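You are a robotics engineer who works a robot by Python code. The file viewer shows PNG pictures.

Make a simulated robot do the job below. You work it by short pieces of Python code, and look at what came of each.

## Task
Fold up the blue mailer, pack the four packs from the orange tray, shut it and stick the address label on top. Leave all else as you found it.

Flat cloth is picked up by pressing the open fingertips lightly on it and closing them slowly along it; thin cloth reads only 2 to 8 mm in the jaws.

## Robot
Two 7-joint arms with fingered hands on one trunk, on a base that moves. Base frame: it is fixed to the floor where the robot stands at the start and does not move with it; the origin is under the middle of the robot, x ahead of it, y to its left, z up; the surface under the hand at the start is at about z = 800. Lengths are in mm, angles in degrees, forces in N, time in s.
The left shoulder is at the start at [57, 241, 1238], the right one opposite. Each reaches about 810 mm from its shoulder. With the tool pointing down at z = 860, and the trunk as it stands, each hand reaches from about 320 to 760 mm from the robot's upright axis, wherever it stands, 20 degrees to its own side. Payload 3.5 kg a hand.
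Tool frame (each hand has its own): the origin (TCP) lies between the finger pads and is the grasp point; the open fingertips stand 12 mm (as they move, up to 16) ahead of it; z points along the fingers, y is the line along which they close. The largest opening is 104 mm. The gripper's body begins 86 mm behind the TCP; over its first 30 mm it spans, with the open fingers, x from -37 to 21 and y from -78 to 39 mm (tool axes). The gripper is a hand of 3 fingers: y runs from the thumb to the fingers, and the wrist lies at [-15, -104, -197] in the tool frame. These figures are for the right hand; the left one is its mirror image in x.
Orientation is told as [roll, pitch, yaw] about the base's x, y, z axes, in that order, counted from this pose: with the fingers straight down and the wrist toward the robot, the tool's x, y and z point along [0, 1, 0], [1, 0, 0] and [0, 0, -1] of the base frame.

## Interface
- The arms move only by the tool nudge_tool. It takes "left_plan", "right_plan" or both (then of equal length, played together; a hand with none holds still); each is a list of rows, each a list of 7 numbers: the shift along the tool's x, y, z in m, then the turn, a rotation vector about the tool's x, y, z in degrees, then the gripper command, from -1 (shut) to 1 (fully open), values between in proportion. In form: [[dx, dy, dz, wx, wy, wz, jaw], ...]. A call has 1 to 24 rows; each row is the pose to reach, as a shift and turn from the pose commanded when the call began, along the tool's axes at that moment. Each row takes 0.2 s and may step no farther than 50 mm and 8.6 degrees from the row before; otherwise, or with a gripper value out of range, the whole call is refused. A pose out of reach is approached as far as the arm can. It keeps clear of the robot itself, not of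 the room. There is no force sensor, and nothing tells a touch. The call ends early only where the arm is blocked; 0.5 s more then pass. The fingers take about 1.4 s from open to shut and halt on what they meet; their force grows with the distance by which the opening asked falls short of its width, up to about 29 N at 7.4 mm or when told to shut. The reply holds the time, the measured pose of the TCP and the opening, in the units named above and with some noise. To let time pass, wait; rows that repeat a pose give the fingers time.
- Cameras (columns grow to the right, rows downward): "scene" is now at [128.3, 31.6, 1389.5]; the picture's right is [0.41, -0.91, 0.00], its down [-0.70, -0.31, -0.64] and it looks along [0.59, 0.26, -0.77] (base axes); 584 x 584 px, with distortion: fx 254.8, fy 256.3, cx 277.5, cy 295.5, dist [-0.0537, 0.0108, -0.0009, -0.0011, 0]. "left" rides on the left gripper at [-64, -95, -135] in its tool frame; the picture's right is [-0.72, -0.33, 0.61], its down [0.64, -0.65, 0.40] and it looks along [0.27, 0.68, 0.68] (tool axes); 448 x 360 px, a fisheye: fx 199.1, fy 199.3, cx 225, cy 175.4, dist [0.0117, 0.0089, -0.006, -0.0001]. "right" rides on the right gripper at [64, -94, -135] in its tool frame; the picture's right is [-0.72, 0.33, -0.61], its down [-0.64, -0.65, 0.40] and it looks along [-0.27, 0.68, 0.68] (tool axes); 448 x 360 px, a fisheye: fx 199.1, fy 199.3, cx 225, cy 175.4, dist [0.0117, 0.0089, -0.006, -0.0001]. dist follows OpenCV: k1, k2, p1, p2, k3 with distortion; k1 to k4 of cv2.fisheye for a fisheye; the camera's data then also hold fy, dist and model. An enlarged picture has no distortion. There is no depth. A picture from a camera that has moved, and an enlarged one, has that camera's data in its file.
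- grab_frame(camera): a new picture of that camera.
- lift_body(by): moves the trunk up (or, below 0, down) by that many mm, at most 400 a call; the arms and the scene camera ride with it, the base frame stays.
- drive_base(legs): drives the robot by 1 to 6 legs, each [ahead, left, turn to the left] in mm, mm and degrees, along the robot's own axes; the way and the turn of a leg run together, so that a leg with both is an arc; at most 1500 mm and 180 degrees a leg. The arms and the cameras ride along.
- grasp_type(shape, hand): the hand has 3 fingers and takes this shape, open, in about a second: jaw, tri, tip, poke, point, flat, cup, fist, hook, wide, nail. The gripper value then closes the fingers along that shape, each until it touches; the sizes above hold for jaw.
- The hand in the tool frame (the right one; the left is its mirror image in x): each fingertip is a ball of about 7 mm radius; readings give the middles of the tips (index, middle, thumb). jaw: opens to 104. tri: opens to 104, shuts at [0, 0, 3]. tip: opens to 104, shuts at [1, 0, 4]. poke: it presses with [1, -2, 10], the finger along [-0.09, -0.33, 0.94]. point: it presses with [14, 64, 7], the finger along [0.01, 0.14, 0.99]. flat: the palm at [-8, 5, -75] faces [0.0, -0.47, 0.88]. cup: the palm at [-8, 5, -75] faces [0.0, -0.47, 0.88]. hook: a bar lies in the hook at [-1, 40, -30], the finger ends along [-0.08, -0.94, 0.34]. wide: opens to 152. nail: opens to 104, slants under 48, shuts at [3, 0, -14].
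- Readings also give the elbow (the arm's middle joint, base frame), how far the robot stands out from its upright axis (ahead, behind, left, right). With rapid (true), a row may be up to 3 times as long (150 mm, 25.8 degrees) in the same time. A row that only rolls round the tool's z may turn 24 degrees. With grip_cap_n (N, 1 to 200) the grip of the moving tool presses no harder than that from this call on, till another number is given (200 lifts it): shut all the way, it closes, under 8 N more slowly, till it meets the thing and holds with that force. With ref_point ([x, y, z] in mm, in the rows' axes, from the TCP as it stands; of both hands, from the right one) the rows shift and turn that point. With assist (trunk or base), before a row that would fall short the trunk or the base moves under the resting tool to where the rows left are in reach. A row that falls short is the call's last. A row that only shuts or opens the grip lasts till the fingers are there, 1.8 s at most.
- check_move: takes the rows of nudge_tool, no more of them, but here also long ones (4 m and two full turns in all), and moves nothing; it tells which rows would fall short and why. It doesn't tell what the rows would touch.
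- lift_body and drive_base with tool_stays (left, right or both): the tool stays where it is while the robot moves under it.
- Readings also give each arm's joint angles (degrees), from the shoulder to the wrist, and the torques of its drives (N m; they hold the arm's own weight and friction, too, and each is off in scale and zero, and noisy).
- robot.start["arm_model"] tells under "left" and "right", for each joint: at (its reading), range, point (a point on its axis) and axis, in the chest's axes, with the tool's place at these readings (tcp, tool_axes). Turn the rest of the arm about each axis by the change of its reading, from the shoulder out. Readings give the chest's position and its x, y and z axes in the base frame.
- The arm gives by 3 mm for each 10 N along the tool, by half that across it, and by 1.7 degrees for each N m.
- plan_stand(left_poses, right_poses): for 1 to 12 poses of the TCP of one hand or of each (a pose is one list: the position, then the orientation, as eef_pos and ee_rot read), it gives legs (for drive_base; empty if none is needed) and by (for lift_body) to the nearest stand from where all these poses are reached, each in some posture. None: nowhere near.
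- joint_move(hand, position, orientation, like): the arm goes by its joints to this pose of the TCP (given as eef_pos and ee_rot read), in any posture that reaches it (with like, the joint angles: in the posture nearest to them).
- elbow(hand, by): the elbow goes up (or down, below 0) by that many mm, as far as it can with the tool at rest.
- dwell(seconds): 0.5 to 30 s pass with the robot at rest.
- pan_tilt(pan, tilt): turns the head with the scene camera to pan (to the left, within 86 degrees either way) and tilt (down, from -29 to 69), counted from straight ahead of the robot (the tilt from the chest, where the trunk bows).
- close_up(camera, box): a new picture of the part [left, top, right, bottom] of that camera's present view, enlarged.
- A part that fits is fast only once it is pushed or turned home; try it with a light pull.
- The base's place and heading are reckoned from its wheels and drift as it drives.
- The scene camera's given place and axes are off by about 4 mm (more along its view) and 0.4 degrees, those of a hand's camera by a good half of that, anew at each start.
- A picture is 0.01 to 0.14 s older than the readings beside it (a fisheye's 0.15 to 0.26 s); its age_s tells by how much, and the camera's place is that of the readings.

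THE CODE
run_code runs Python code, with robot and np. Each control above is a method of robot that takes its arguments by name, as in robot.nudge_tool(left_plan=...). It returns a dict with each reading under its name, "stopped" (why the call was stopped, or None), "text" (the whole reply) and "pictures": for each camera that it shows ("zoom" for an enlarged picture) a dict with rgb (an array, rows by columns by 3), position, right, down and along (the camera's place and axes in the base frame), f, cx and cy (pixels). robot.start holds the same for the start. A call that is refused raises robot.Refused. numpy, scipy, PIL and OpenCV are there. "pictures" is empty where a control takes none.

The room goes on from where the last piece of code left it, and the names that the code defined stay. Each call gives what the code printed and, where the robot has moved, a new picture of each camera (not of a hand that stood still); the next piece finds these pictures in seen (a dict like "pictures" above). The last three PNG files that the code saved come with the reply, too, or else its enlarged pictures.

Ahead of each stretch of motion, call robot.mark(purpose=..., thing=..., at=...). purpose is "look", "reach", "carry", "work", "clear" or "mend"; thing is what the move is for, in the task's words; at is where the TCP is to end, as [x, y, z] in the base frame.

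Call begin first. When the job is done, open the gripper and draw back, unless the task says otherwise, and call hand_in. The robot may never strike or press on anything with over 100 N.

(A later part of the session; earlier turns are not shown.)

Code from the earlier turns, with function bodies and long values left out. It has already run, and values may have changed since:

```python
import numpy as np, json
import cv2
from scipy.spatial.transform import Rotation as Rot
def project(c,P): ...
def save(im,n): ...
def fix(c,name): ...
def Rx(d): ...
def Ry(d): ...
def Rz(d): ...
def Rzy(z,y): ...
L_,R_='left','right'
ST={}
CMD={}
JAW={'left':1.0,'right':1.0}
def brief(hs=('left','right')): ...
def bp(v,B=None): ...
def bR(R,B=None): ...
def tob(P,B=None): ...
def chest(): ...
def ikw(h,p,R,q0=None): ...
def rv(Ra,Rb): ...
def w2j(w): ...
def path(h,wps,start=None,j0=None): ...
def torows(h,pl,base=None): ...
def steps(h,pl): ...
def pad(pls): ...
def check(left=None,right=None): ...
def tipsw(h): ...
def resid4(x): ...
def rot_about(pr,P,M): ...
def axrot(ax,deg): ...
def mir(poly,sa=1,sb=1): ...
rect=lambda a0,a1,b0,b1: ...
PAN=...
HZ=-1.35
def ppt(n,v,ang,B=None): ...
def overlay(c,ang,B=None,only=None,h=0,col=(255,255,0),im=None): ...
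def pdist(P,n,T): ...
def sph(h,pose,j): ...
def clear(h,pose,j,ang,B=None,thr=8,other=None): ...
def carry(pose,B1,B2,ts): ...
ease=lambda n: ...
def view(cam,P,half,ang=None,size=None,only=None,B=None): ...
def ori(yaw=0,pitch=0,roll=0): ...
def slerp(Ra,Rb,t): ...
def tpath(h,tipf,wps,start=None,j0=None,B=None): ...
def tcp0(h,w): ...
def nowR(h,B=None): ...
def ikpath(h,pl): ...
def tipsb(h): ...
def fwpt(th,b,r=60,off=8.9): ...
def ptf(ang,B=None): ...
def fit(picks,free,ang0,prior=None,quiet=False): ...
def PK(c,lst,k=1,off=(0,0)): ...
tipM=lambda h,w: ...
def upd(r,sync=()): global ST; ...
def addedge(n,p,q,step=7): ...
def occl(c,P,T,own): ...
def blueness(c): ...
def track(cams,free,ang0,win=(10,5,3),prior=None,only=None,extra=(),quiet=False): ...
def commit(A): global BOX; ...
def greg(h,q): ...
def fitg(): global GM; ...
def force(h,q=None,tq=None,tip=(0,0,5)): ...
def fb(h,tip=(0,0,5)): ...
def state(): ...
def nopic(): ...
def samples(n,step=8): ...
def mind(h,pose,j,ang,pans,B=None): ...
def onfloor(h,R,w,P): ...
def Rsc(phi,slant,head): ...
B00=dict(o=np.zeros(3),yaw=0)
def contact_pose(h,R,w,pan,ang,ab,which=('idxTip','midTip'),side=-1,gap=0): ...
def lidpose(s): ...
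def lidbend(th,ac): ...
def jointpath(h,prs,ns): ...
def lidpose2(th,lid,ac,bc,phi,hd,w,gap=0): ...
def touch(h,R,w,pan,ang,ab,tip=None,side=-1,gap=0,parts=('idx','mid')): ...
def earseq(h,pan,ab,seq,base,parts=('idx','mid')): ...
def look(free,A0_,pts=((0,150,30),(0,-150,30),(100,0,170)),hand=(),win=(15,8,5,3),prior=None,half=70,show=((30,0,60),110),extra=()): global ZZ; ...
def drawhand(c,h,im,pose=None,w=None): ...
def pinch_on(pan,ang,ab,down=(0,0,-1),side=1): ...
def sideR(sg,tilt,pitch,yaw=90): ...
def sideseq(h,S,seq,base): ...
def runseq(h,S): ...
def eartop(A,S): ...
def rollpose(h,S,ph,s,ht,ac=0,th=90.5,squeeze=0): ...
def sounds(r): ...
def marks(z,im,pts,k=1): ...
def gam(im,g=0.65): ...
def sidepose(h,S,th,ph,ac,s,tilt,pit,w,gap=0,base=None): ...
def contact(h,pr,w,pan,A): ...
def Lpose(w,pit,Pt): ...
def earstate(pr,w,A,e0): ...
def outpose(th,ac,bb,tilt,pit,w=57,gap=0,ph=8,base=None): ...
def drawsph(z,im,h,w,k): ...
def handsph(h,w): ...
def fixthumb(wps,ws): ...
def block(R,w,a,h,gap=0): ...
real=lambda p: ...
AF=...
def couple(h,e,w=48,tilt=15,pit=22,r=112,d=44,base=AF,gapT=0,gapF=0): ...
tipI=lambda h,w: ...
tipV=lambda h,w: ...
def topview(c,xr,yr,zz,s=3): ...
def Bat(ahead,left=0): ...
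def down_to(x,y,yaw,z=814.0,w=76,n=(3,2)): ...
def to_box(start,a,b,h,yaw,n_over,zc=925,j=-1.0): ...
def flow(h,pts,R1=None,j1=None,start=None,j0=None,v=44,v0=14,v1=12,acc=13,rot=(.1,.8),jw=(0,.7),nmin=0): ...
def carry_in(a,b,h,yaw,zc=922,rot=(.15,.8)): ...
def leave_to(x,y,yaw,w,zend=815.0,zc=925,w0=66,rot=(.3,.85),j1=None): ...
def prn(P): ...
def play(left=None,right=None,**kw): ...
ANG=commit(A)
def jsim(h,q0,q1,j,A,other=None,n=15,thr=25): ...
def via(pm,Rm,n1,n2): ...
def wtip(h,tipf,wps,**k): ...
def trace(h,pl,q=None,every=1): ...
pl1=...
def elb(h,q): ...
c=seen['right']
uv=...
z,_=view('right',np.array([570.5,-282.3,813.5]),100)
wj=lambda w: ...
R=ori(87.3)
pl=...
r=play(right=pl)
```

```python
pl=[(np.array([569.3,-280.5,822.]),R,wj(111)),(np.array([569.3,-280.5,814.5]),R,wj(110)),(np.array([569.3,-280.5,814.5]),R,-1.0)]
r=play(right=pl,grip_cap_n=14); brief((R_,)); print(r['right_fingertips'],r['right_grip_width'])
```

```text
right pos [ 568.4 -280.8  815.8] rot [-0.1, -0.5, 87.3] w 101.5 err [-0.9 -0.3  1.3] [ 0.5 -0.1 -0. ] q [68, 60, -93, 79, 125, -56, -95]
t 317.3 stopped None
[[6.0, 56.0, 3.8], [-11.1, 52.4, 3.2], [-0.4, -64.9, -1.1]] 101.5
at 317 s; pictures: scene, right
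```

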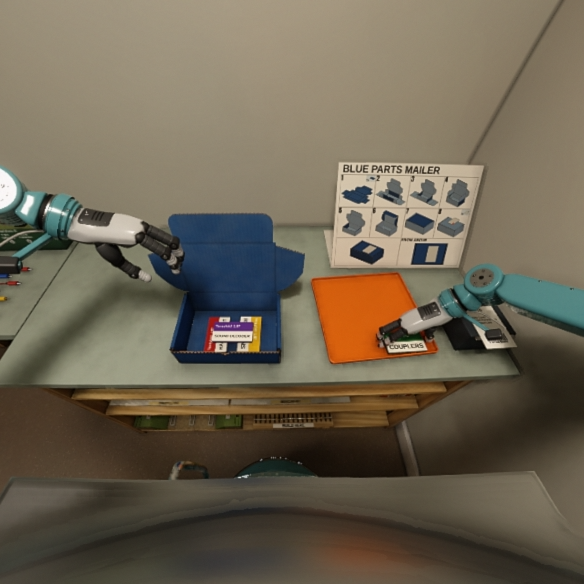

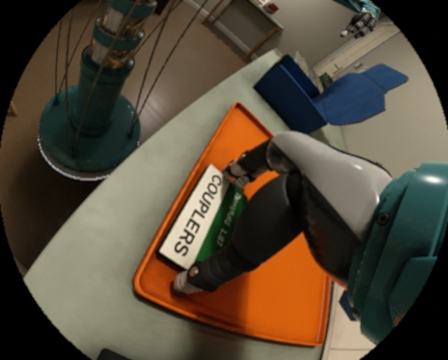

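```python
z1,a=view('right',np.array([569,-283,812]),85,size=700)
z2,b=view('scene',np.array([569,-283,812]),85,size=700)
save(np.hstack([a,b]),'a.png'); print(r['text'])
```

```text
t: 317.3
left_eef_pos: [625.2, 238.5, 1061.3]
left_ee_rot: [0.0, -20.0, -89.4]
left_grip_width: 46.6
left_shape: jaw
left_fingertips: [[-5.9, 30.9, 4.1], [11.5, 30.5, 3.6], [-0.1, -32.5, 3.2]]
left_joint angles: [56.8, 61.5, -44.0, 104.6, 119.7, -67.2, -54.1]
left_joint torques: [9.03, 5.24, 6.11, 1.16, 0.66, 0.43, 0.05]
left_elbow: [407.8, 552.6, 1148.9]
right_eef_pos: [568.4, -280.8, 815.8]
right_ee_rot: [-0.1, -0.5, 87.3]
right_grip_width: 101.5
right_shape: wide
right_fingertips: [[6.0, 56.0, 3.8], [-11.1, 52.4, 3.2], [-0.4, -64.9, -1.1]]
right_joint angles: [68.1, 59.9, -93.2, 78.6, 124.7, -55.6, -94.9]
right_joint torques: [10.14, 3.5, 3.23, -0.13, 0.29, -0.07, 0.02]
right_elbow: [342.6, -427.9, 1151.8]
right joints allow a turn about the tool's z of: [40.0, -120.0]
trunk travel left (down, up): [-331.0, 423.0]
robot x, y, heading: [169.3, 76.1, -5.0]
stands out: [490.0, 240.0, 571.0, 549.0]
chest position: [208.9, 72.3, 1238.8]
chest axes: [[0.9908, -0.0876, -0.1031], [0.088, 0.9961, -0.0001], [0.1027, -0.009, 0.9947]]
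head pan, tilt: [0.0, 52.1]
at 320 s; pictures: a.png
```

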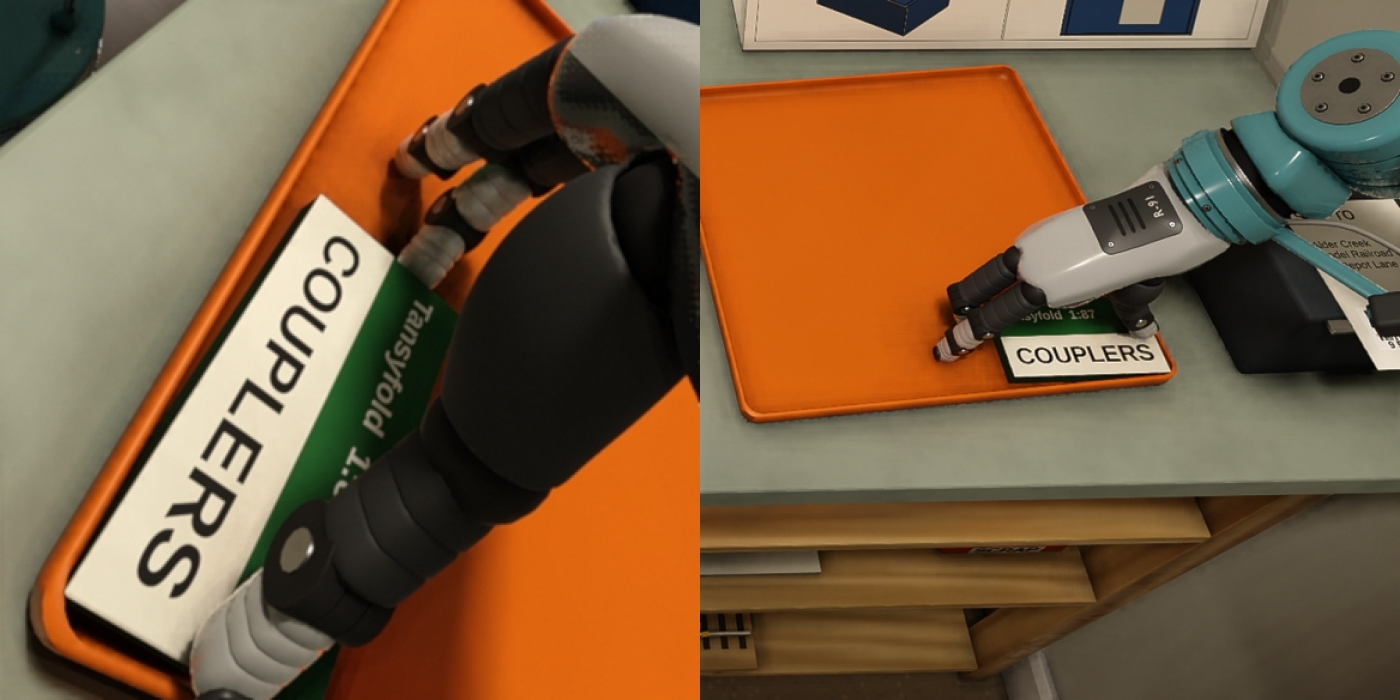

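```python
g=robot.grab_frame(camera='right'); print(g['text'][:1500]); 
z,_=view('right',np.array([570.5,-290,813.5]),100)
z2,_=view('scene',np.array([570.5,-290,813.5]),100)
save(np.hstack([topview(z,(510,640),(-380,-190),813.5,s=4),topview(z2,(510,640),(-380,-190),813.5,s=4)]),'a.png')
```

```text
taken
at 320 s; pictures: a.png
```

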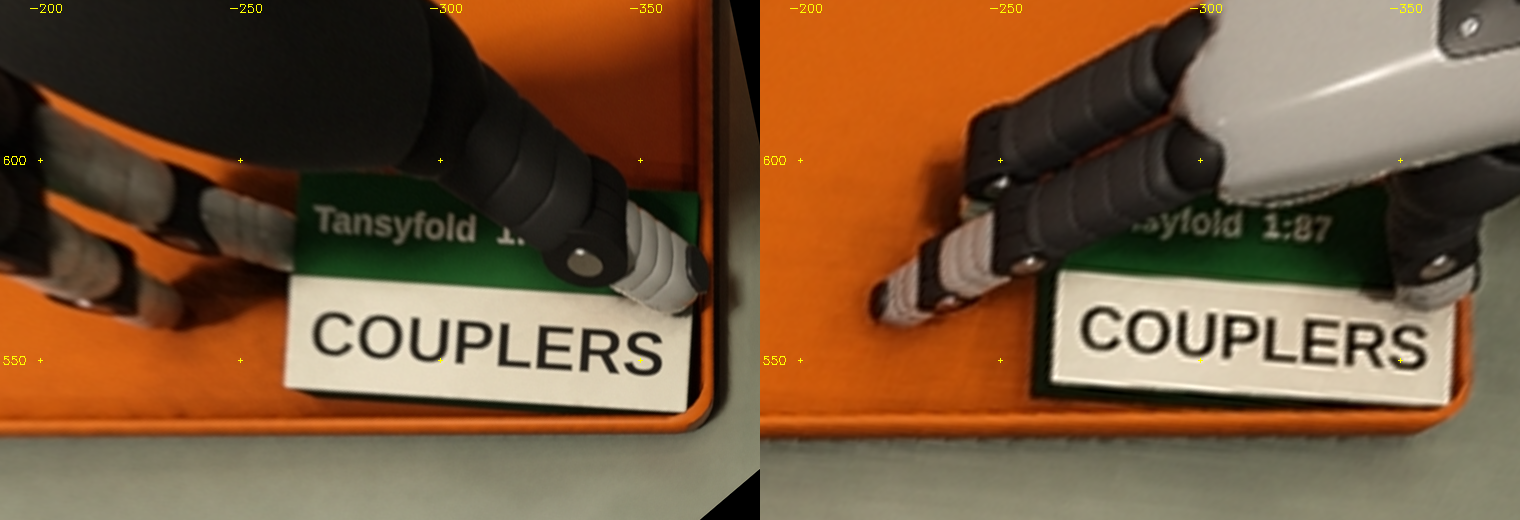

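```python
robot.mark(purpose='mend',thing='COUPLERS pack',at=[567,-243,820])
R=ori(87.3)
pl=[(np.array([569.3,-280.5,819.]),R,wj(120)),(np.array([569.,-278.,823.]),R,wj(140)),(np.array([568.,-262.,823.]),R,wj(146)),(np.array([567.,-246.,820.]),R,wj(146))]
r=play(right=pl); brief((R_,)); print(r['right_fingertips'],r['right_grip_width']); print(tipsw(R_))
z1,a=view('right',np.array([569,-310,812]),85,size=700)
z2,b=view('scene',np.array([569,-300,812]),100,size=700)
save(np.hstack([a,b]),'a.png')
```

```text
right pos [ 566.5 -246.7  819.1] rot [-0.1, 0.0, 87.3] w 144.3 err [-0.5 -0.7 -0.9] [-0.  -0.1  0. ] q [71, 59, -97, 86, 122, -51, -87]
t 321.8 stopped None
[[6.2, 78.9, -11.3], [-11.6, 79.0, -9.5], [-1.0, -79.6, -11.8]] 144.3
[[ 564.00389085 -167.59460027  830.38916175]
 [ 581.79195229 -168.33335282  828.62023134]
 [ 563.72864287 -326.25777027  830.90172736]]
at 322 s; pictures: scene, right, a.png
```

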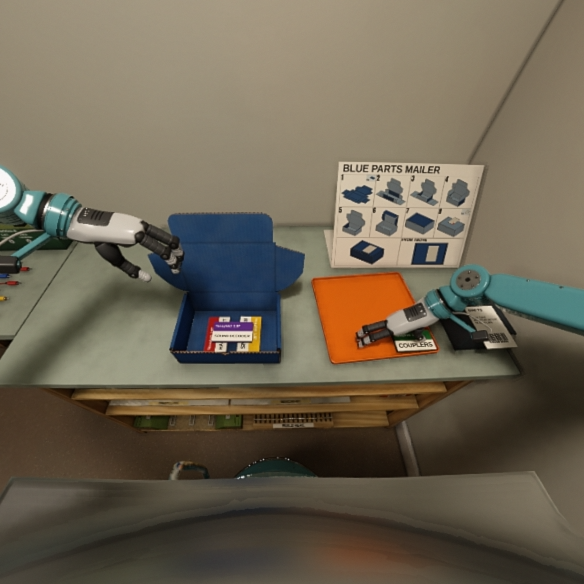

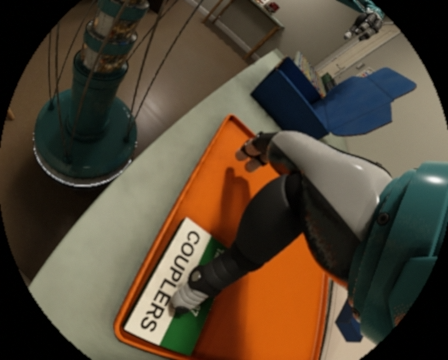

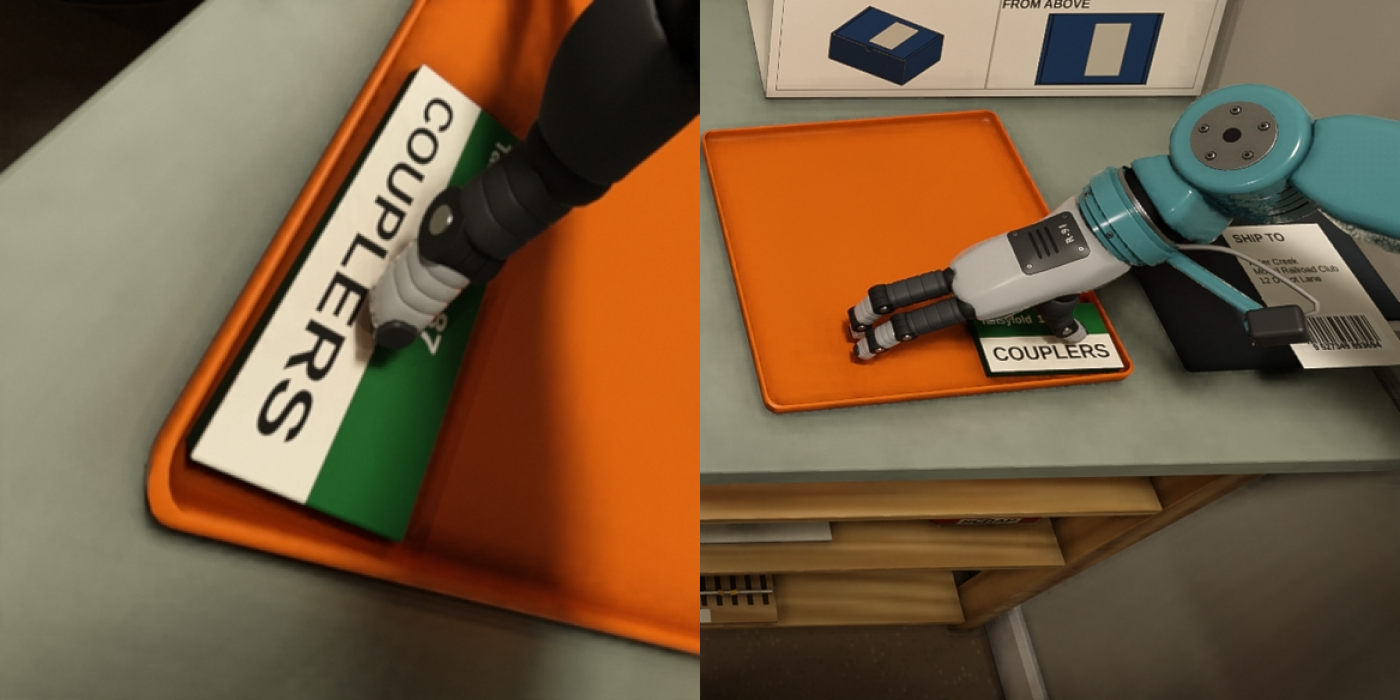

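```python
robot.mark(purpose='mend',thing='COUPLERS pack',at=[604,-228,807])
pl=[(np.array([568.,-245.,811.]),R,JAW[R_]),(np.array([568.,-245.,807.]),R,JAW[R_]),(np.array([572.,-242.,807.]),R,JAW[R_]),(np.array([584.,-236.,807.]),R,JAW[R_]),(np.array([597.,-231.,807.]),R,JAW[R_]),(np.array([606.,-228.,807.]),R,JAW[R_])]
r=play(right=pl); brief((R_,)); print(r['right_fingertips'],r['right_grip_width']); print(tipsw(R_))
z,_=view('right',np.array([590.5,-295,813.5]),100)
z2,_=view('scene',np.array([590.5,-295,813.5]),100)
save(np.hstack([topview(z,(510,670),(-380,-190),813.5,s=4),topview(z2,(510,670),(-380,-190),813.5,s=4)]),'a.png')
```

```text
right pos [ 604.4 -227.4  808.6] rot [-0.1, 0.2, 87.2] w 146.8 err [-1.6  0.6  1.6] [-0.2 -0.1 -0.1] q [70, 51, -95, 75, 122, -53, -88]
t 323.4 stopped None
[[6.4, 80.4, -11.5], [-12.0, 80.1, -10.4], [-0.3, -80.2, -12.9]] 146.8
[[ 601.91705975 -146.74280171  819.80809402]
 [ 620.28214532 -147.94509307  818.74126343]
 [ 600.76162562 -307.47234186  821.7803756 ]]
at 324 s; pictures: scene, right, a.png
```

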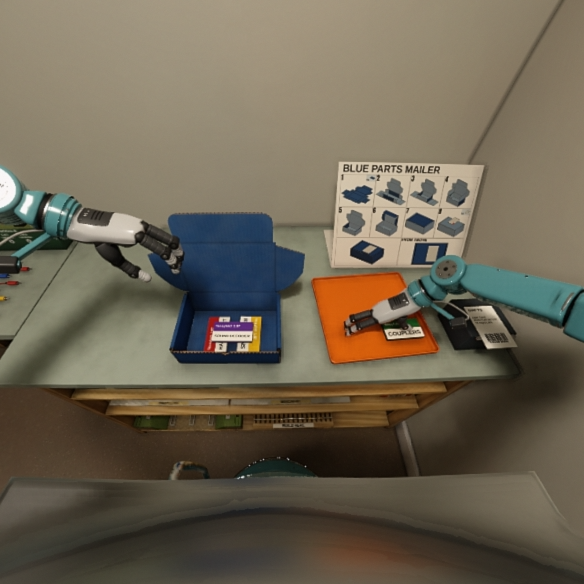

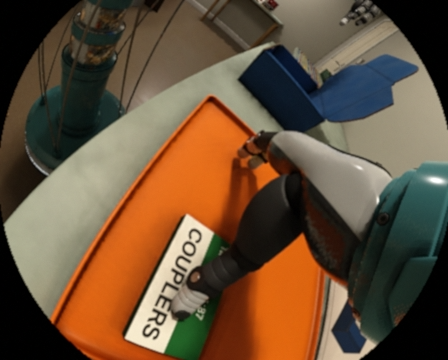

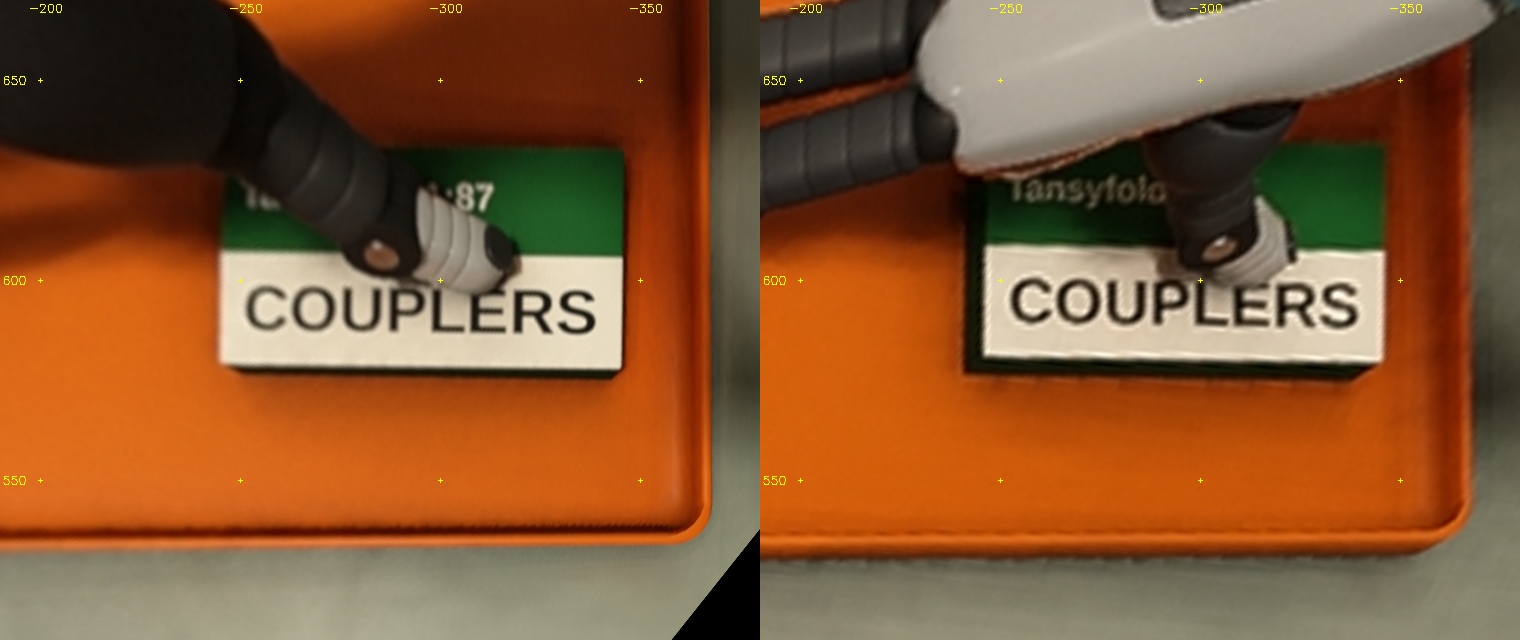

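```python
robot.mark(purpose='reach',thing='COUPLERS pack',at=[606.5,-295.5,815.3])
pl=[(np.array([606.,-229.,818.]),R,JAW[R_]),(np.array([606.,-240.,838.]),ori(81),JAW[R_])]
r=play(right=pl)
r=robot.grasp_type(shape='jaw',hand='right'); upd(r,(R_,)); JAW[R_]=1.0
P=np.array([606.3,-295.5,815.3])
pl=flow(R_,[np.array([606,-270,846.]),P+[0,2,28],P+[0,0,14],P],ori(-1),w2j(72),v0=8,v1=6,rot=(0,.82),jw=(.2,.8))
trace(R_,pl); check(right=pl)
```

```text
0 [ 606. -241.  839.] [ 0. -0. 74.] [52, 56, -64, 85, 102, -57, -67] 0 58
1 [ 606. -244.  841.] [ 0. -0. 66.] [44, 56, -53, 89, 95, -56, -57] 0 55
2 [ 606. -251.  843.] [ 0. -0. 58.] [39, 58, -48, 92, 89, -54, -48] 0 52
3 [ 606. -259.  845.] [ 0. -0. 50.] [35, 59, -45, 95, 84, -51, -38] 0 49
4 [ 606. -268.  846.] [ 0. -0. 43.] [32, 61, -43, 98, 79, -48, -28] 0 46
5 [ 606. -276.  846.] [ 0. -0. 35.] [30, 62, -42, 100, 72, -45, -16] 0 44
6 [ 606. -285.  845.] [ 0. -0. 27.] [28, 63, -42, 103, 65, -43, -4] 0 41
7 [ 606. -293.  843.] [ 0. -0. 20.] [26, 64, -40, 104, 56, -43, 8] 0 40
8 [ 606. -295.  835.] [ 0. -0. 12.] [24, 62, -39, 106, 46, -45, 21] 0 38
9 [ 606. -296.  826.] [ 0. -0.  4.] [22, 60, -39, 107, 37, -48, 33] 0 37
10 [ 606. -296.  820.] [ 0.  0. -1.] [21, 59, -39, 107, 32, -51, 40] 0 37
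11 [ 606. -296.  816.] [ 0.  0. -1.] [22, 59, -40, 106, 31, -50, 41] 0 38
12 [ 606. -296.  815.] [ 0.  0. -1.] [22, 59, -41, 106, 31, -50, 42] 0 38
right steps [8.6 7.7] 13
every row is in reach
right fingertips at the last pose, as now bent (base frame): [[665.0, -291.0, 813.0], [667.0, -308.0, 812.0], [545.0, -295.0, 814.0]]
at 325 s; pictures: scene, right
```

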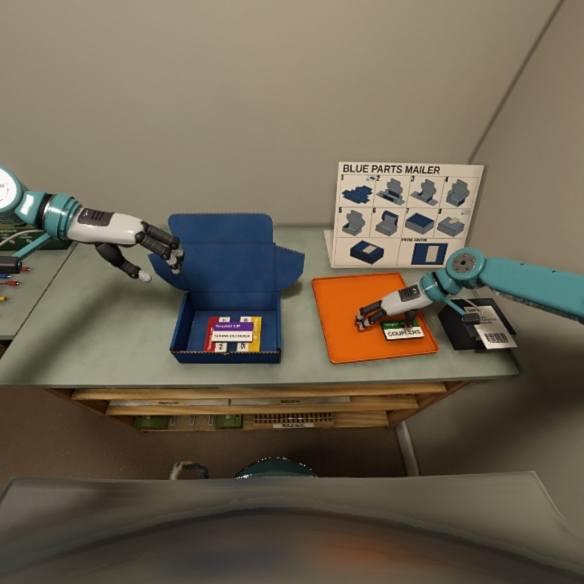

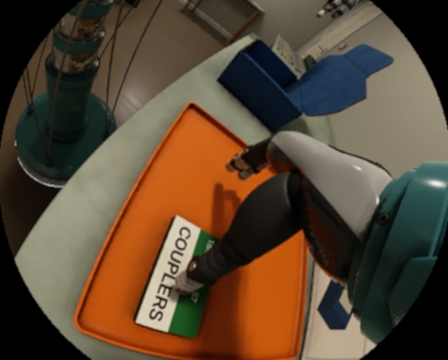

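```python
r=play(right=pl+[(pl[-1][0],pl[-1][1],-1.0)],grip_cap_n=14); brief((R_,)); print(r['right_fingertips'],r['right_grip_width'])
z1,a=view('right',np.array([606,-296,812]),85,size=600)
z2,b=view('scene',np.array([606,-296,812]),100,size=600)
save(np.hstack([a,b]),'a.png')
```

```text
right pos [ 606.1 -297.1  815.3] rot [0.0, -0.1, -1.0] w 52.4 err [-0.2 -1.6  0. ] [-0.  -0.1  0. ] q [64, 67, -95, 106, 26, -39, 68]
t 329.3 stopped None
[[6.7, 32.4, 4.6], [-10.6, 32.4, 3.2], [-0.5, -34.9, 3.0]] 52.4
at 329 s; pictures: scene, right, a.png
```

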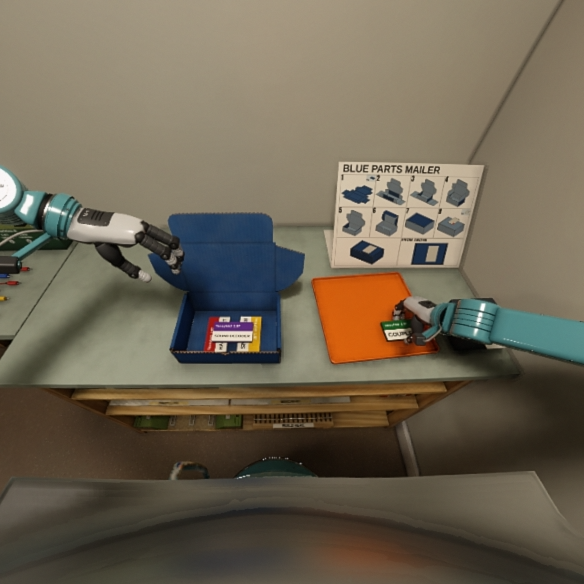

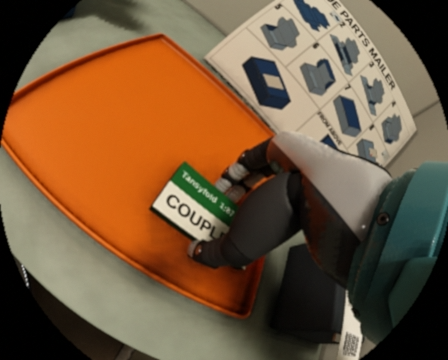

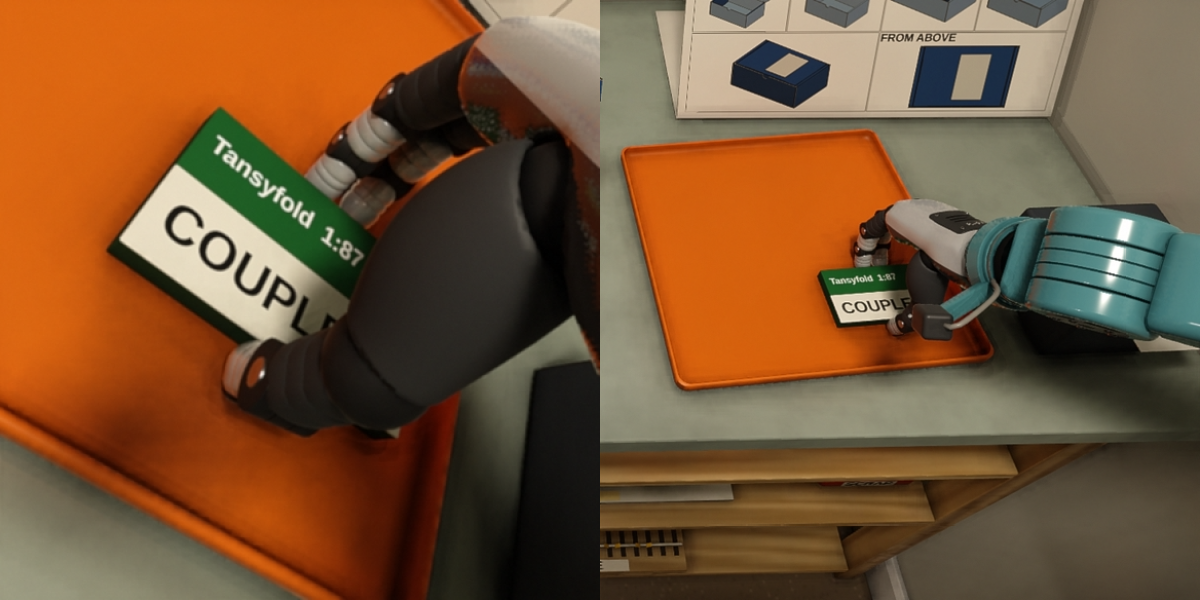

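```python
print(AF, B00); print(PAN)
p0=CMD[R_][0]
pts=[p0+[0,0,26],bp([5,-405,75]),bp([-4,-300,108]),bp([-6,-150,119]),bp([-3,-22,112]),bp([-2,-1,80]),bp([-2,-1,34.5])]
pl=flow(R_,pts,bR(ori(90)),-1.0,j0=-1.0,v0=6,v1=7,rot=(.15,.85))
for p,R,j in pl:
    print(np.round(tob(p)),clear(R_,(p,R),w2j(52),ANG,thr=14,other=(*CMD[L_],JAW[L_])))
q=trace(R_,pl); check(right=pl)
```

```text
{'front': 84.5, 'back': 84.5, 'lid': 0, 'tuck': 0, 'dL': 3, 'dR': 0, 'oL': 90, 'sL': 90, 'iL': 90, 'oR': 90, 'sR': 90, 'iR': 90, 'eFL': 90, 'eBL': 90, 'eFR': 90, 'eBR': 90} {'o': array([0., 0., 0.]), 'yaw': 0}
{'base': (None, None, None, [(-76.3, -119.5), (76.3, -119.5), (76.3, 119.5), (-76.3, 119.5)]), 'front': ('base', (-76.3, 0), (0, 1, 0), [(-150.8, -117.7), (-76.3, -117.7), (-76.3, 117.7), (-150.8, 117.7)]), 'back': ('base', (76.3, 0), (0, -1, 0), [(76.3, -117.7), (151.5, -117.7), (151.5, 117.7), (76.3, 117.7)]), 'lid': ('back', (151.5, 0), (0, -1, 0), [(151.5, -109.8), (300, -109.8), (300, 109.8), (151.5, 109.8)]), 'tuck': ('lid', (300, 0), (0, -1, 0), [(300, -104.5), (348, -104.5), (362, -98.5), (368, -84.5), (368, 84.5), (362, 98.5), (348, 104.5), (300, 104.5)]), 'eFL': ('front', (0, 117.7), (1, 0, 0), [(-79, 117.7), (-79, 184), (-82, 189.4), (-133, 189.4), (-146, 164), (-149, 117.7)]), 'eBL': ('back', (0, 117.7), (1, 0, 0), [(79, 117.7), (79, 184), (82, 189.4), (133, 189.4), (146, 164), (149, 117.7)]), 'dL': ('lid', (0, 109.8), (1, 0, 0), [(153, 109.8), (157, 123), (168, 139), (186, 156), (217, 175), (270.4, 175), (293, 109.8)]), 'oL': ('base', (0, 119.5), (1, 0, 0), [(-77.5, 119.5), (77.5, 119.5), (77.5, 195.8), (-77.5, 195.8)]), 'sL': ('oL', (0, 195.8), (1, 0, 0), [(-73.5, 195.8), (73.5, 195.8), (73.5, 202), (-73.5, 202)]), 'iL': ('sL', (0, 202), (1, 0, 0), [(-73.3, 202), (73.3, 202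), (70.5, 274.7), (-70.5, 274.7)]), 'eFR': ('front', (0, -117.7), (-1, 0, 0), [(-79, -117.7), (-79, -184), (-82, -189.4), (-133, -189.4), (-146, -164), (-149, -117.7)]), 'eBR': ('back', (0, -117.7), (-1, 0, 0), [(79, -117.7), (79, -184), (82, -189.4), (133, -189.4), (146, -164), (149, -117.7)]), 'dR': ('lid', (0, -109.8), (-1, 0, 0), [(153, -109.8), (157, -123), (168, -139), (186, -156), (217, -175), (270.4, -175), (293, -109.8)]), 'oR': ('base', (0, -119.5), (-1, 0, 0), [(-77.5, -119.5), (77.5, -119.5), (77.5, -195.8), (-77.5, -195.8)]), 'sR': ('oR', (0, -195.8), (-1, 0, 0), [(-73.5, -195.8), (73.5, -195.8), (73.5, -202), (-73.5, -202)]), 'iR': ('sR', (0, -202), (-1, 0, 0), [(-73.3, -202), (73.3, -202), (70.5, -274.7), (-70.5, -274.7)])}
[  11. -441.   19.] ['table:idxTip 11']
[  11. -441.   38.] []
[   8. -424.   63.] []
[   3. -386.   84.] []
[  -0. -345.   99.] []
[  -4. -302.  108.] []
[  -6. -259.  113.] []
[  -6. -215.  117.] []
[  -6. -171.  119.] []
[  -6. -127.  119.] []
[ -5. -84. 118.] []
[ -4. -40. 114.] []
[-2. -5. 94.] []
[-2. -1. 61.] []
[-2. -1. 41.] []
[-2. -1. 34.] []
0 [ 606. -296.  821.] [ 0.  0. -1.] [49, 67, -75, 107, 30, -43, 59] 0 37
1 [ 606. -296.  840.] [ 0.  0. -1.] [44, 68, -67, 110, 33, -46, 54] 0 34
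2 [ 605. -278.  865.] [0. 0. 4.] [43, 68, -62, 114, 37, -49, 48] 0 30
3 [ 604. -240.  887.] [ 0.  0. 11.] [45, 66, -60, 118, 42, -53, 41] 0 26
4 [ 605. -199.  902.] [ 0.  0. 19.] [47, 62, -60, 120, 44, -56, 35] 0 24
5 [ 605. -156.  910.] [ 0.  0. 26.] [50, 57, -62, 120, 47, -59, 30] 0 24
6 [ 607. -112.  915.] [ 0.  0. 34.] [54, 51, -64, 119, 49, -61, 25] 0 25
7 [611. -69. 919.] [ 0.  0. 42.] [57, 44, -67, 116, 52, -61, 20] 0 28
8 [615. -25. 921.] [ 0.  0. 49.] [60, 37, -69, 112, 55, -62, 15] 0 32
9 [620.  19. 922.] [ 0.  0. 57.] [63, 30, -71, 106, 58, -61, 8] 0 38
10 [625.  62. 920.] [ 0.  0. 65.] [65, 22, -73, 98, 62, -61, 0] 0 45
11 [630. 106. 917.] [ 0.  0. 72.] [67, 14, -74, 88, 67, -60, -10] 0 37
12 [635. 140. 896.] [ 0.  0. 80.] [67, 6, -75, 76, 73, -58, -23] 0 29
13 [636. 144. 864.] [ 0.  0. 85.] [64, 3, -75, 69, 75, -57, -34] 0 26
14 [636. 144. 844.] [ 0.  0. 85.] [62, 2, -74, 66, 74, -56, -37] 0 25
15 [636. 144. 837.] [ 0.  0. 85.] [61, 2, -74, 65, 74, -56, -38] 0 25
right steps [43.9  7.6] 16
every row is in reach
right fingertips at the last pose, as now bent (base frame): [[634.0, 176.0, 832.0], [651.0, 174.0, 832.0], [633.0, 109.0, 833.0]]
at 329 s; pictures: scene
```

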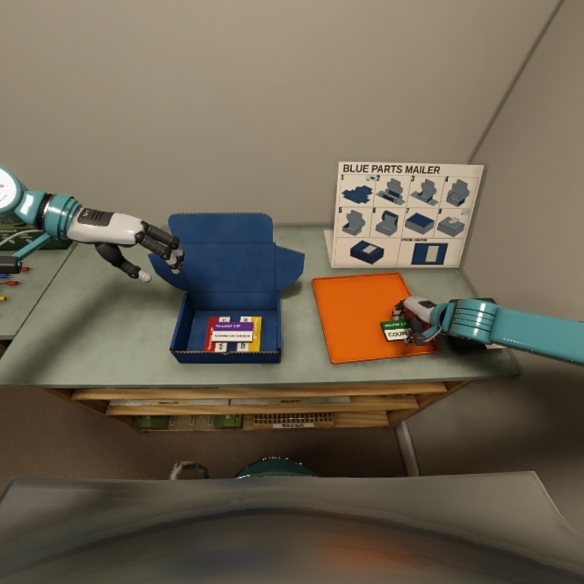

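```python
robot.mark(purpose='carry',thing='COUPLERS pack',at=list(np.round(pl[-1][0],1)))
r=play(right=pl); brief((R_,))
z1,a=view('right',bp([0,0,25]),110,size=700)
z2,b=view('scene',bp([0,0,25]),120,size=700)
save(np.hstack([a,b]),'a.png')
```

```text
right pos [636.6 143.7 837. ] rot [0.0, 0.0, 84.1] w 48.1 err [ 1.1 -0.3 -0.2] [ 0.  -0.  -0.4] q [74, 3, -97, 65, 94, -41, -35]
t 332.8 stopped None
at 333 s; pictures: scene, right, a.png
```

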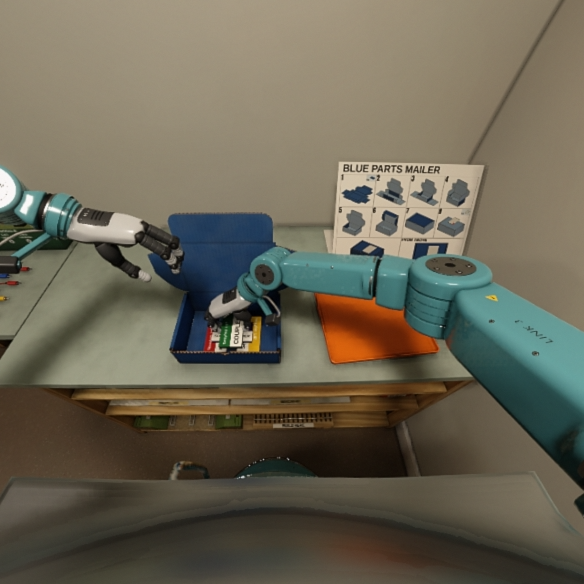

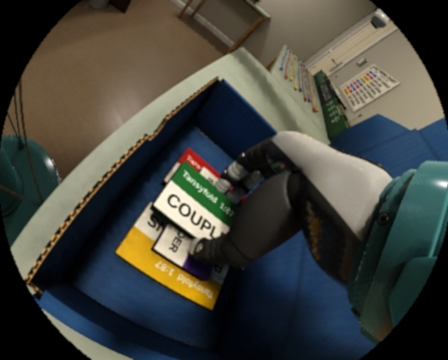

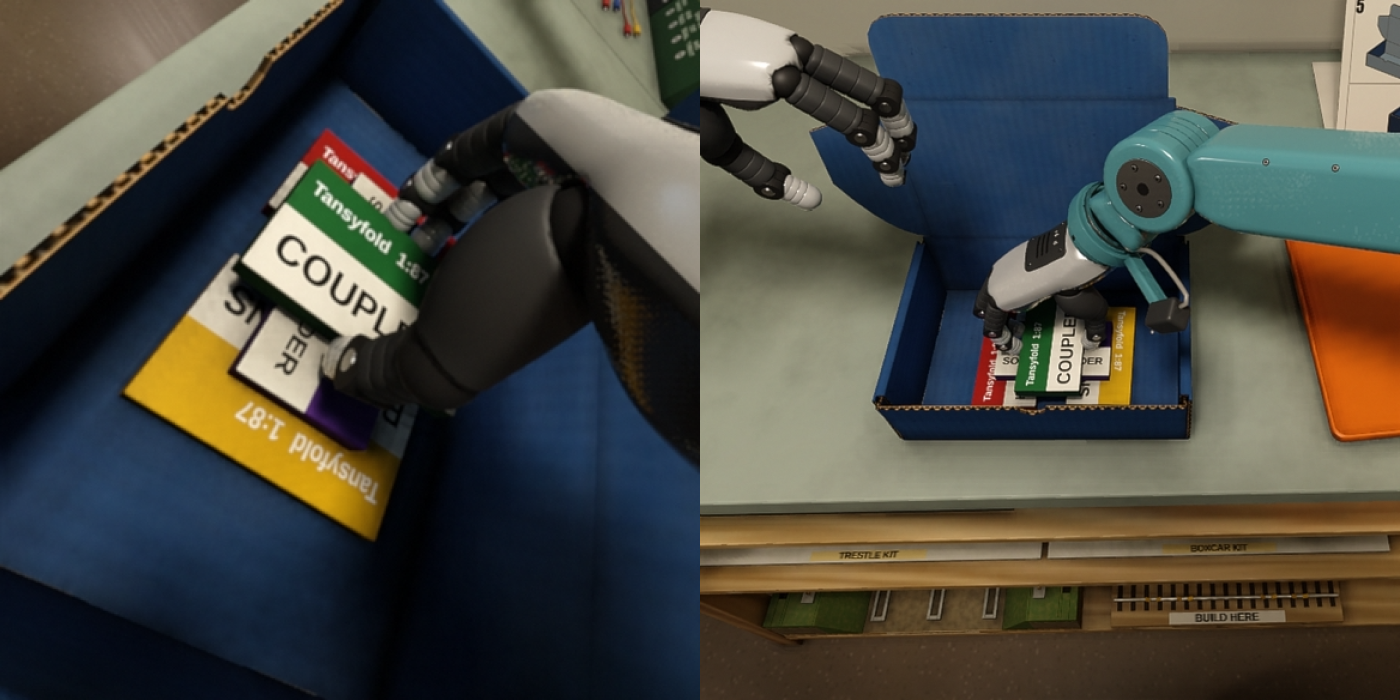

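```python
print(HZ)
for tk in (0,45):
  for e in (0,30,60,90,110,125):
    (p,R),A,y=couple(L_,e,r=100,base={**AF,'tuck':tk})
    print(tk,e,round(y),p.round(),clear(L_,(bp(p),bR(R)),w2j(48),A,thr=10))
```

```text
-1.35
0 0 -114 [ 90. 127. 182.] ['lid:midTip 0', 'tuck:mid 9', 'dL:th 0']
0 30 -88 [ 78. 124. 188.] ['lid:midTip 0', 'tuck:mid 6', 'dL:th 0']
0 60 -64 [ 68. 113. 193.] ['lid:midTip -0', 'tuck:mid 4', 'dL:thTip 0']
0 90 -50 [ 64.  97. 195.] ['lid:midTip -0', 'tuck:mid 3', 'dL:thTip 0']
0 110 -49 [ 64.  81. 196.] ['lid:midTip 0', 'tuck:mid 3', 'dL:thTip -0']
0 125 -54 [ 65.  68. 195.] ['lid:midTip 0', 'tuck:mid 3', 'dL:thTip -0']
45 0 -114 [ 90. 127. 182.] ['lid:midTip 0', 'tuck:mid -10', 'dL:th 0']
45 30 -88 [ 78. 124. 188.] ['lid:midTip 0', 'tuck:mid -10', 'dL:th 0']
45 60 -64 [ 68. 113. 193.] ['lid:midTip -0', 'tuck:mid -10', 'dL:thTip 0']
45 90 -50 [ 64.  97. 195.] ['lid:midTip -0', 'tuck:mid -9', 'dL:thTip 0']
45 110 -49 [ 64.  81. 196.] ['lid:midTip 0', 'tuck:mid -11', 'dL:thTip -0']
45 125 -54 [ 65.  68. 195.] ['lid:midTip 0', 'tuck:mid -10', 'dL:thTip -0']
at 333 s; pictures: none, as the robot has not moved
```

```python
from scipy.optimize import least_squares
POLY={n:np.array(v[3],float) for n,v in PAN.items()}
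def pd2(L,poly):
    A=poly; Bq=np.roll(poly,-1,0); E=Bq-A; D=L[:,None,:2]-A[None]; t=np.clip((D*E).sum(2)/(E*E).sum(1),0,1); d=np.linalg.norm(D-t[...,None]*E,axis=2).min(1)
    cr=E[None,:,0]*D[...,1]-E[None,:,1]*D[...,0]; ins=(cr>=0).all(1)|(cr<=0).all(1)
    return np.where(ins,0,d)
def sgap(C,r,n,T,side=0):
    """gap of spheres to a panel; with side, a sphere over the panel on the wrong side counts as deep inside"""
    M,t=T[n]; L=(C-t)@M; d=pd2(L,POLY[n]); z=L[:,2]-HZ
    g=np.hypot(d,np.maximum(np.abs(z)-1.35,0))-r
    if side: g=np.where((d==0),side*z-1.35-r,g)
    return g,L
def HS(h,w):
    S=handsph(h,w); return np.array([s[0] for s in S]),np.array([s[1] for s in S]),np.array([s[2] for s in S])
OBST=('lid','tuck','dL','dR','back','front','oL','oR','iL','iR','sL','sR')
def solve(h,w,A,cons,Rn,p0,R0=None,wr=12,marg=5,obst=OBST,extra=None,Rprev=None,wp=0):
    """cons: (digit 'F'/'T', panel, side, (a_lo,a_hi),(b_lo,b_hi), gap)"""
    nm,C0,r=HS(h,w); T=ptf(A,B00); isT=np.char.startswith(nm,'th'); isF=np.char.startswith(nm,'idx')|np.char.startswith(nm,'mid'); tip=np.char.endswith(nm,'Tip')
    dist=C0[:,2]>-22; R0=Rn if R0 is None else R0
    def f(x):
        R=Rot.from_rotvec(x[3:]).as_matrix()@R0; C=C0@R.T+x[:3]; out=[]; used={}
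        for dg,n,side,ar,br,gap in cons:
            m=(isT if dg=='T' else isF); g,L=sgap(C[m&dist],r[m&dist],n,T,side); out.append(4*(-np.log(np.exp(-3*(g-g.min())).sum())/3+g.min()-gap))
            Lt=((C[m&tip]-T[n][1])@T[n][0]); k=np.argmin(side*Lt[:,2]); l=Lt.mean(0)
            out+= [max(0,ar[0]-l[0])+max(0,l[0]-ar[1]),max(0,br[0]-l[1])+max(0,l[1]-br[1]),max(0,side*(l[2]-HZ)-gap-20)]
            used.setdefault(n,np.zeros(len(r),bool)); used[n]|=m&dist
        for n in obst:
            g,_=sgap(C,r,n,T); mg=np.where(dist,2.5,marg)
            pen=np.maximum(0,mg-g)
            if n in used: pen=np.where(used[n],0,pen)
            out+=list(pen)
        out+=list(np.maximum(0,6-(C[:,2]-r+2.7)))
        out+=list(wr*Rot.from_matrix(R@Rn.T).as_rotvec())
        if Rprev is not None: out+=list(wp*Rot.from_matrix(R@Rprev.T).as_rotvec())
        if extra: out+=list(extra(x[:3],R))
        return np.array(out)
    s=least_squares(f,np.r_[p0,0,0,0],x_scale=[1,1,1,.02,.02,.02],max_nfev=60)
    R=Rot.from_rotvec(s.x[3:]).as_matrix()@R0
    return s.x[:3],R,s.cost
def rep(h,w,A,p,R,thr=6):
    nm,C0,r=HS(h,w); T=ptf(A,B00); C=C0@R.T+p; o=[]
    for n in OBST:
        g,L=sgap(C,r,n,T)
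        for grp in ('th','idx','mid','palm','wrist','cam'):
            m=np.char.startswith(nm,grp); i=np.argmin(np.where(m,g,1e9))
            if g[i]<thr: o.append(f'{n}:{nm[i]} {g[i]:.0f}@{L[i,0]:.0f},{L[i,1]:.0f}')
    return o
def draw(items,A,size=420,c=(30,0,150),span=520,views=((0,0),(90,0),(0,89))):
    T=ptf(A,B00); ims=[]
    for az,el in views:
        V=Rz(az)@Ry(el); fw,rt,up=V[:,0],-V[:,1],V[:,2]; s=size/span; im=np.full((size,size,3),255,np.uint8)
        pr=lambda P:np.c_[size/2+(P-c)@rt*s,size/2-(P-c)@up*s]
        for n in OBST+('base',):
            M,t=T[n]; P=np.c_[POLY[n],np.full(len(POLY[n]),HZ)]@M.T+t; cv2.polylines(im,[pr(P).round().astype(np.int32)],True,(30,60,200),1,cv2.LINE_AA)
        for h,w,p,R in items:
            nm,C0,r=HS(h,w); C=C0@R.T+p
            for n_,u,rr in zip(nm,pr(C),r):
                col=(220,40,40) if n_.startswith('th') else (20,150,20) if n_[:3] in('idx','mid') else (150,100,0) if n_=='cam' else (110,110,110)
                cv2.circle(im,tuple(u.round().astype(int)),int(rr*s),col,1,cv2.LINE_AA)
        ims.append(im)
    return np.hstack(ims)
# the tuck: left thumb behind it, fingers on the lid's inner face
def tuckseq(w,dn,yw0,yw1,ts=(0,15,30,45,60,75,90,105,112),ph0=115,ph1=35,lid=2):
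    out=[]; p=np.array([95,88,235.]); R=None
    for t in ts:
        k=t/112; A={**AF,'lid':lid,'tuck':t}
        Rb=Rzy(np.array([0,-1.,0]),np.array([1.,0,0]))
        Rn=Rz(yw0+(yw1-yw0)*k)@Rx(dn)@Ry(ph0+(ph1-ph0)*k)@Rb
        p,R,c=solve(L_,w,A,[('T','tuck',-1,(330,352),(70,90),0),('F','lid',1,(268,288),(70,98),0)],Rn,p,R)
        out.append((t,p,R,A,c))
    return out
sq=tuckseq(36,20,0,25)
q=np.array(ST['left_joint angles'])
for i,(t,p,R,A,c) in enumerate(sq):
    q,e,m=ikw(L_,bp(p),bR(R),q)
    print(t,p.round(),R[:,2].round(2),R[:,1].round(2),round(c,1),'rot',0 if i==0 else round(np.linalg.norm(rv(sq[i-1][2],R))),rep(L_,36,A,p,R),q.round().astype(int).tolist(),round(e),round(m))
save(np.vstack([draw([(L_,36,sq[i][1],sq[i][2])],sq[i][3],c=np.array([30,110,230])) for i in (0,4,7)]),'a.png')
```

```text
0 [ 91.  96. 231.] [ 0.01 -0.96 -0.29] [-0.52  0.24 -0.82] 1.1 rot 0 ['lid:idxTip -0@284,99', 'tuck:th 0@342,105', 'dL:idx 3@282,109'] [67, 32, -34, 58, 93, -114, -172] 91 0
15 [ 86.  96. 234.] [ 0.09 -0.95 -0.29] [-0.35  0.25 -0.9 ] 1.0 rot 12 ['lid:idxTip 0@286,100', 'tuck:th 0@345,105', 'dL:idx 3@283,110'] [60, 38, -32, 75, 92, -105, -172] 89 0
30 [ 82.  84. 231.] [ 0.12 -0.85 -0.51] [-0.2   0.48 -0.85] 5.2 rot 17 ['lid:idxTip 0@285,94', 'tuck:thTip 0@330,70', 'dL:idx 3@284,115'] [71, 46, -54, 87, 91, -94, -172] 80 0
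45 [ 78.  83. 227.] [ 0.22 -0.87 -0.43] [-0.05  0.43 -0.9 ] 2.4 rot 11 ['lid:idxTip 0@282,92', 'tuck:thTip 0@330,70', 'dL:idx 2@278,112'] [69, 54, -58, 98, 90, -78, -172] 80 0
60 [ 73.  83. 224.] [ 0.33 -0.87 -0.37] [ 0.12  0.43 -0.9 ] 1.9 rot 12 ['lid:idxTip 0@280,92', 'tuck:thTip 0@332,70', 'dL:idx 2@276,112'] [84, 63, -85, 109, 88, -53, -172] 72 0
75 [ 70.  84. 220.] [ 0.42 -0.84 -0.35] [ 0.26  0.48 -0.84] 2.7 rot 11 ['lid:idxTip 0@278,95', 'tuck:thTip 0@334,70', 'dL:idx 2@274,114'] [140, 44, -147, 118, 69, -9, -172] 143 0
90 [ 67.  85. 214.] [ 0.48 -0.81 -0.34] [ 0.38  0.54 -0.75] 3.7 rot 10 ['lid:idxTip 0@275,98', 'tuck:thTip 0@335,70', 'dL:idx 2@272,118'] [126, 54, -145, 121, 37, -26, -162] 0 2
105 [ 63.  87. 208.] [ 0.57 -0.77 -0.29] [ 0.53  0.61 -0.59] 6.0 rot 15 ['lid:idxTip 0@274,100', 'tuck:thTip 0@341,69', 'dL:idx 1@272,120'] [105, 62, -127, 126, 11, -42, -159] 0 13
112 [ 62.  86. 204.] [ 0.61 -0.76 -0.24] [ 0.61  0.64 -0.47] 9.7 rot 9 ['lid:idxTip 0@274,101', 'tuck:thTip 0@345,68', 'dL:idx 1@273,121'] [95, 63, -121, 127, -5, -47, -156] 0 16
at 333 s; pictures: a.png
```

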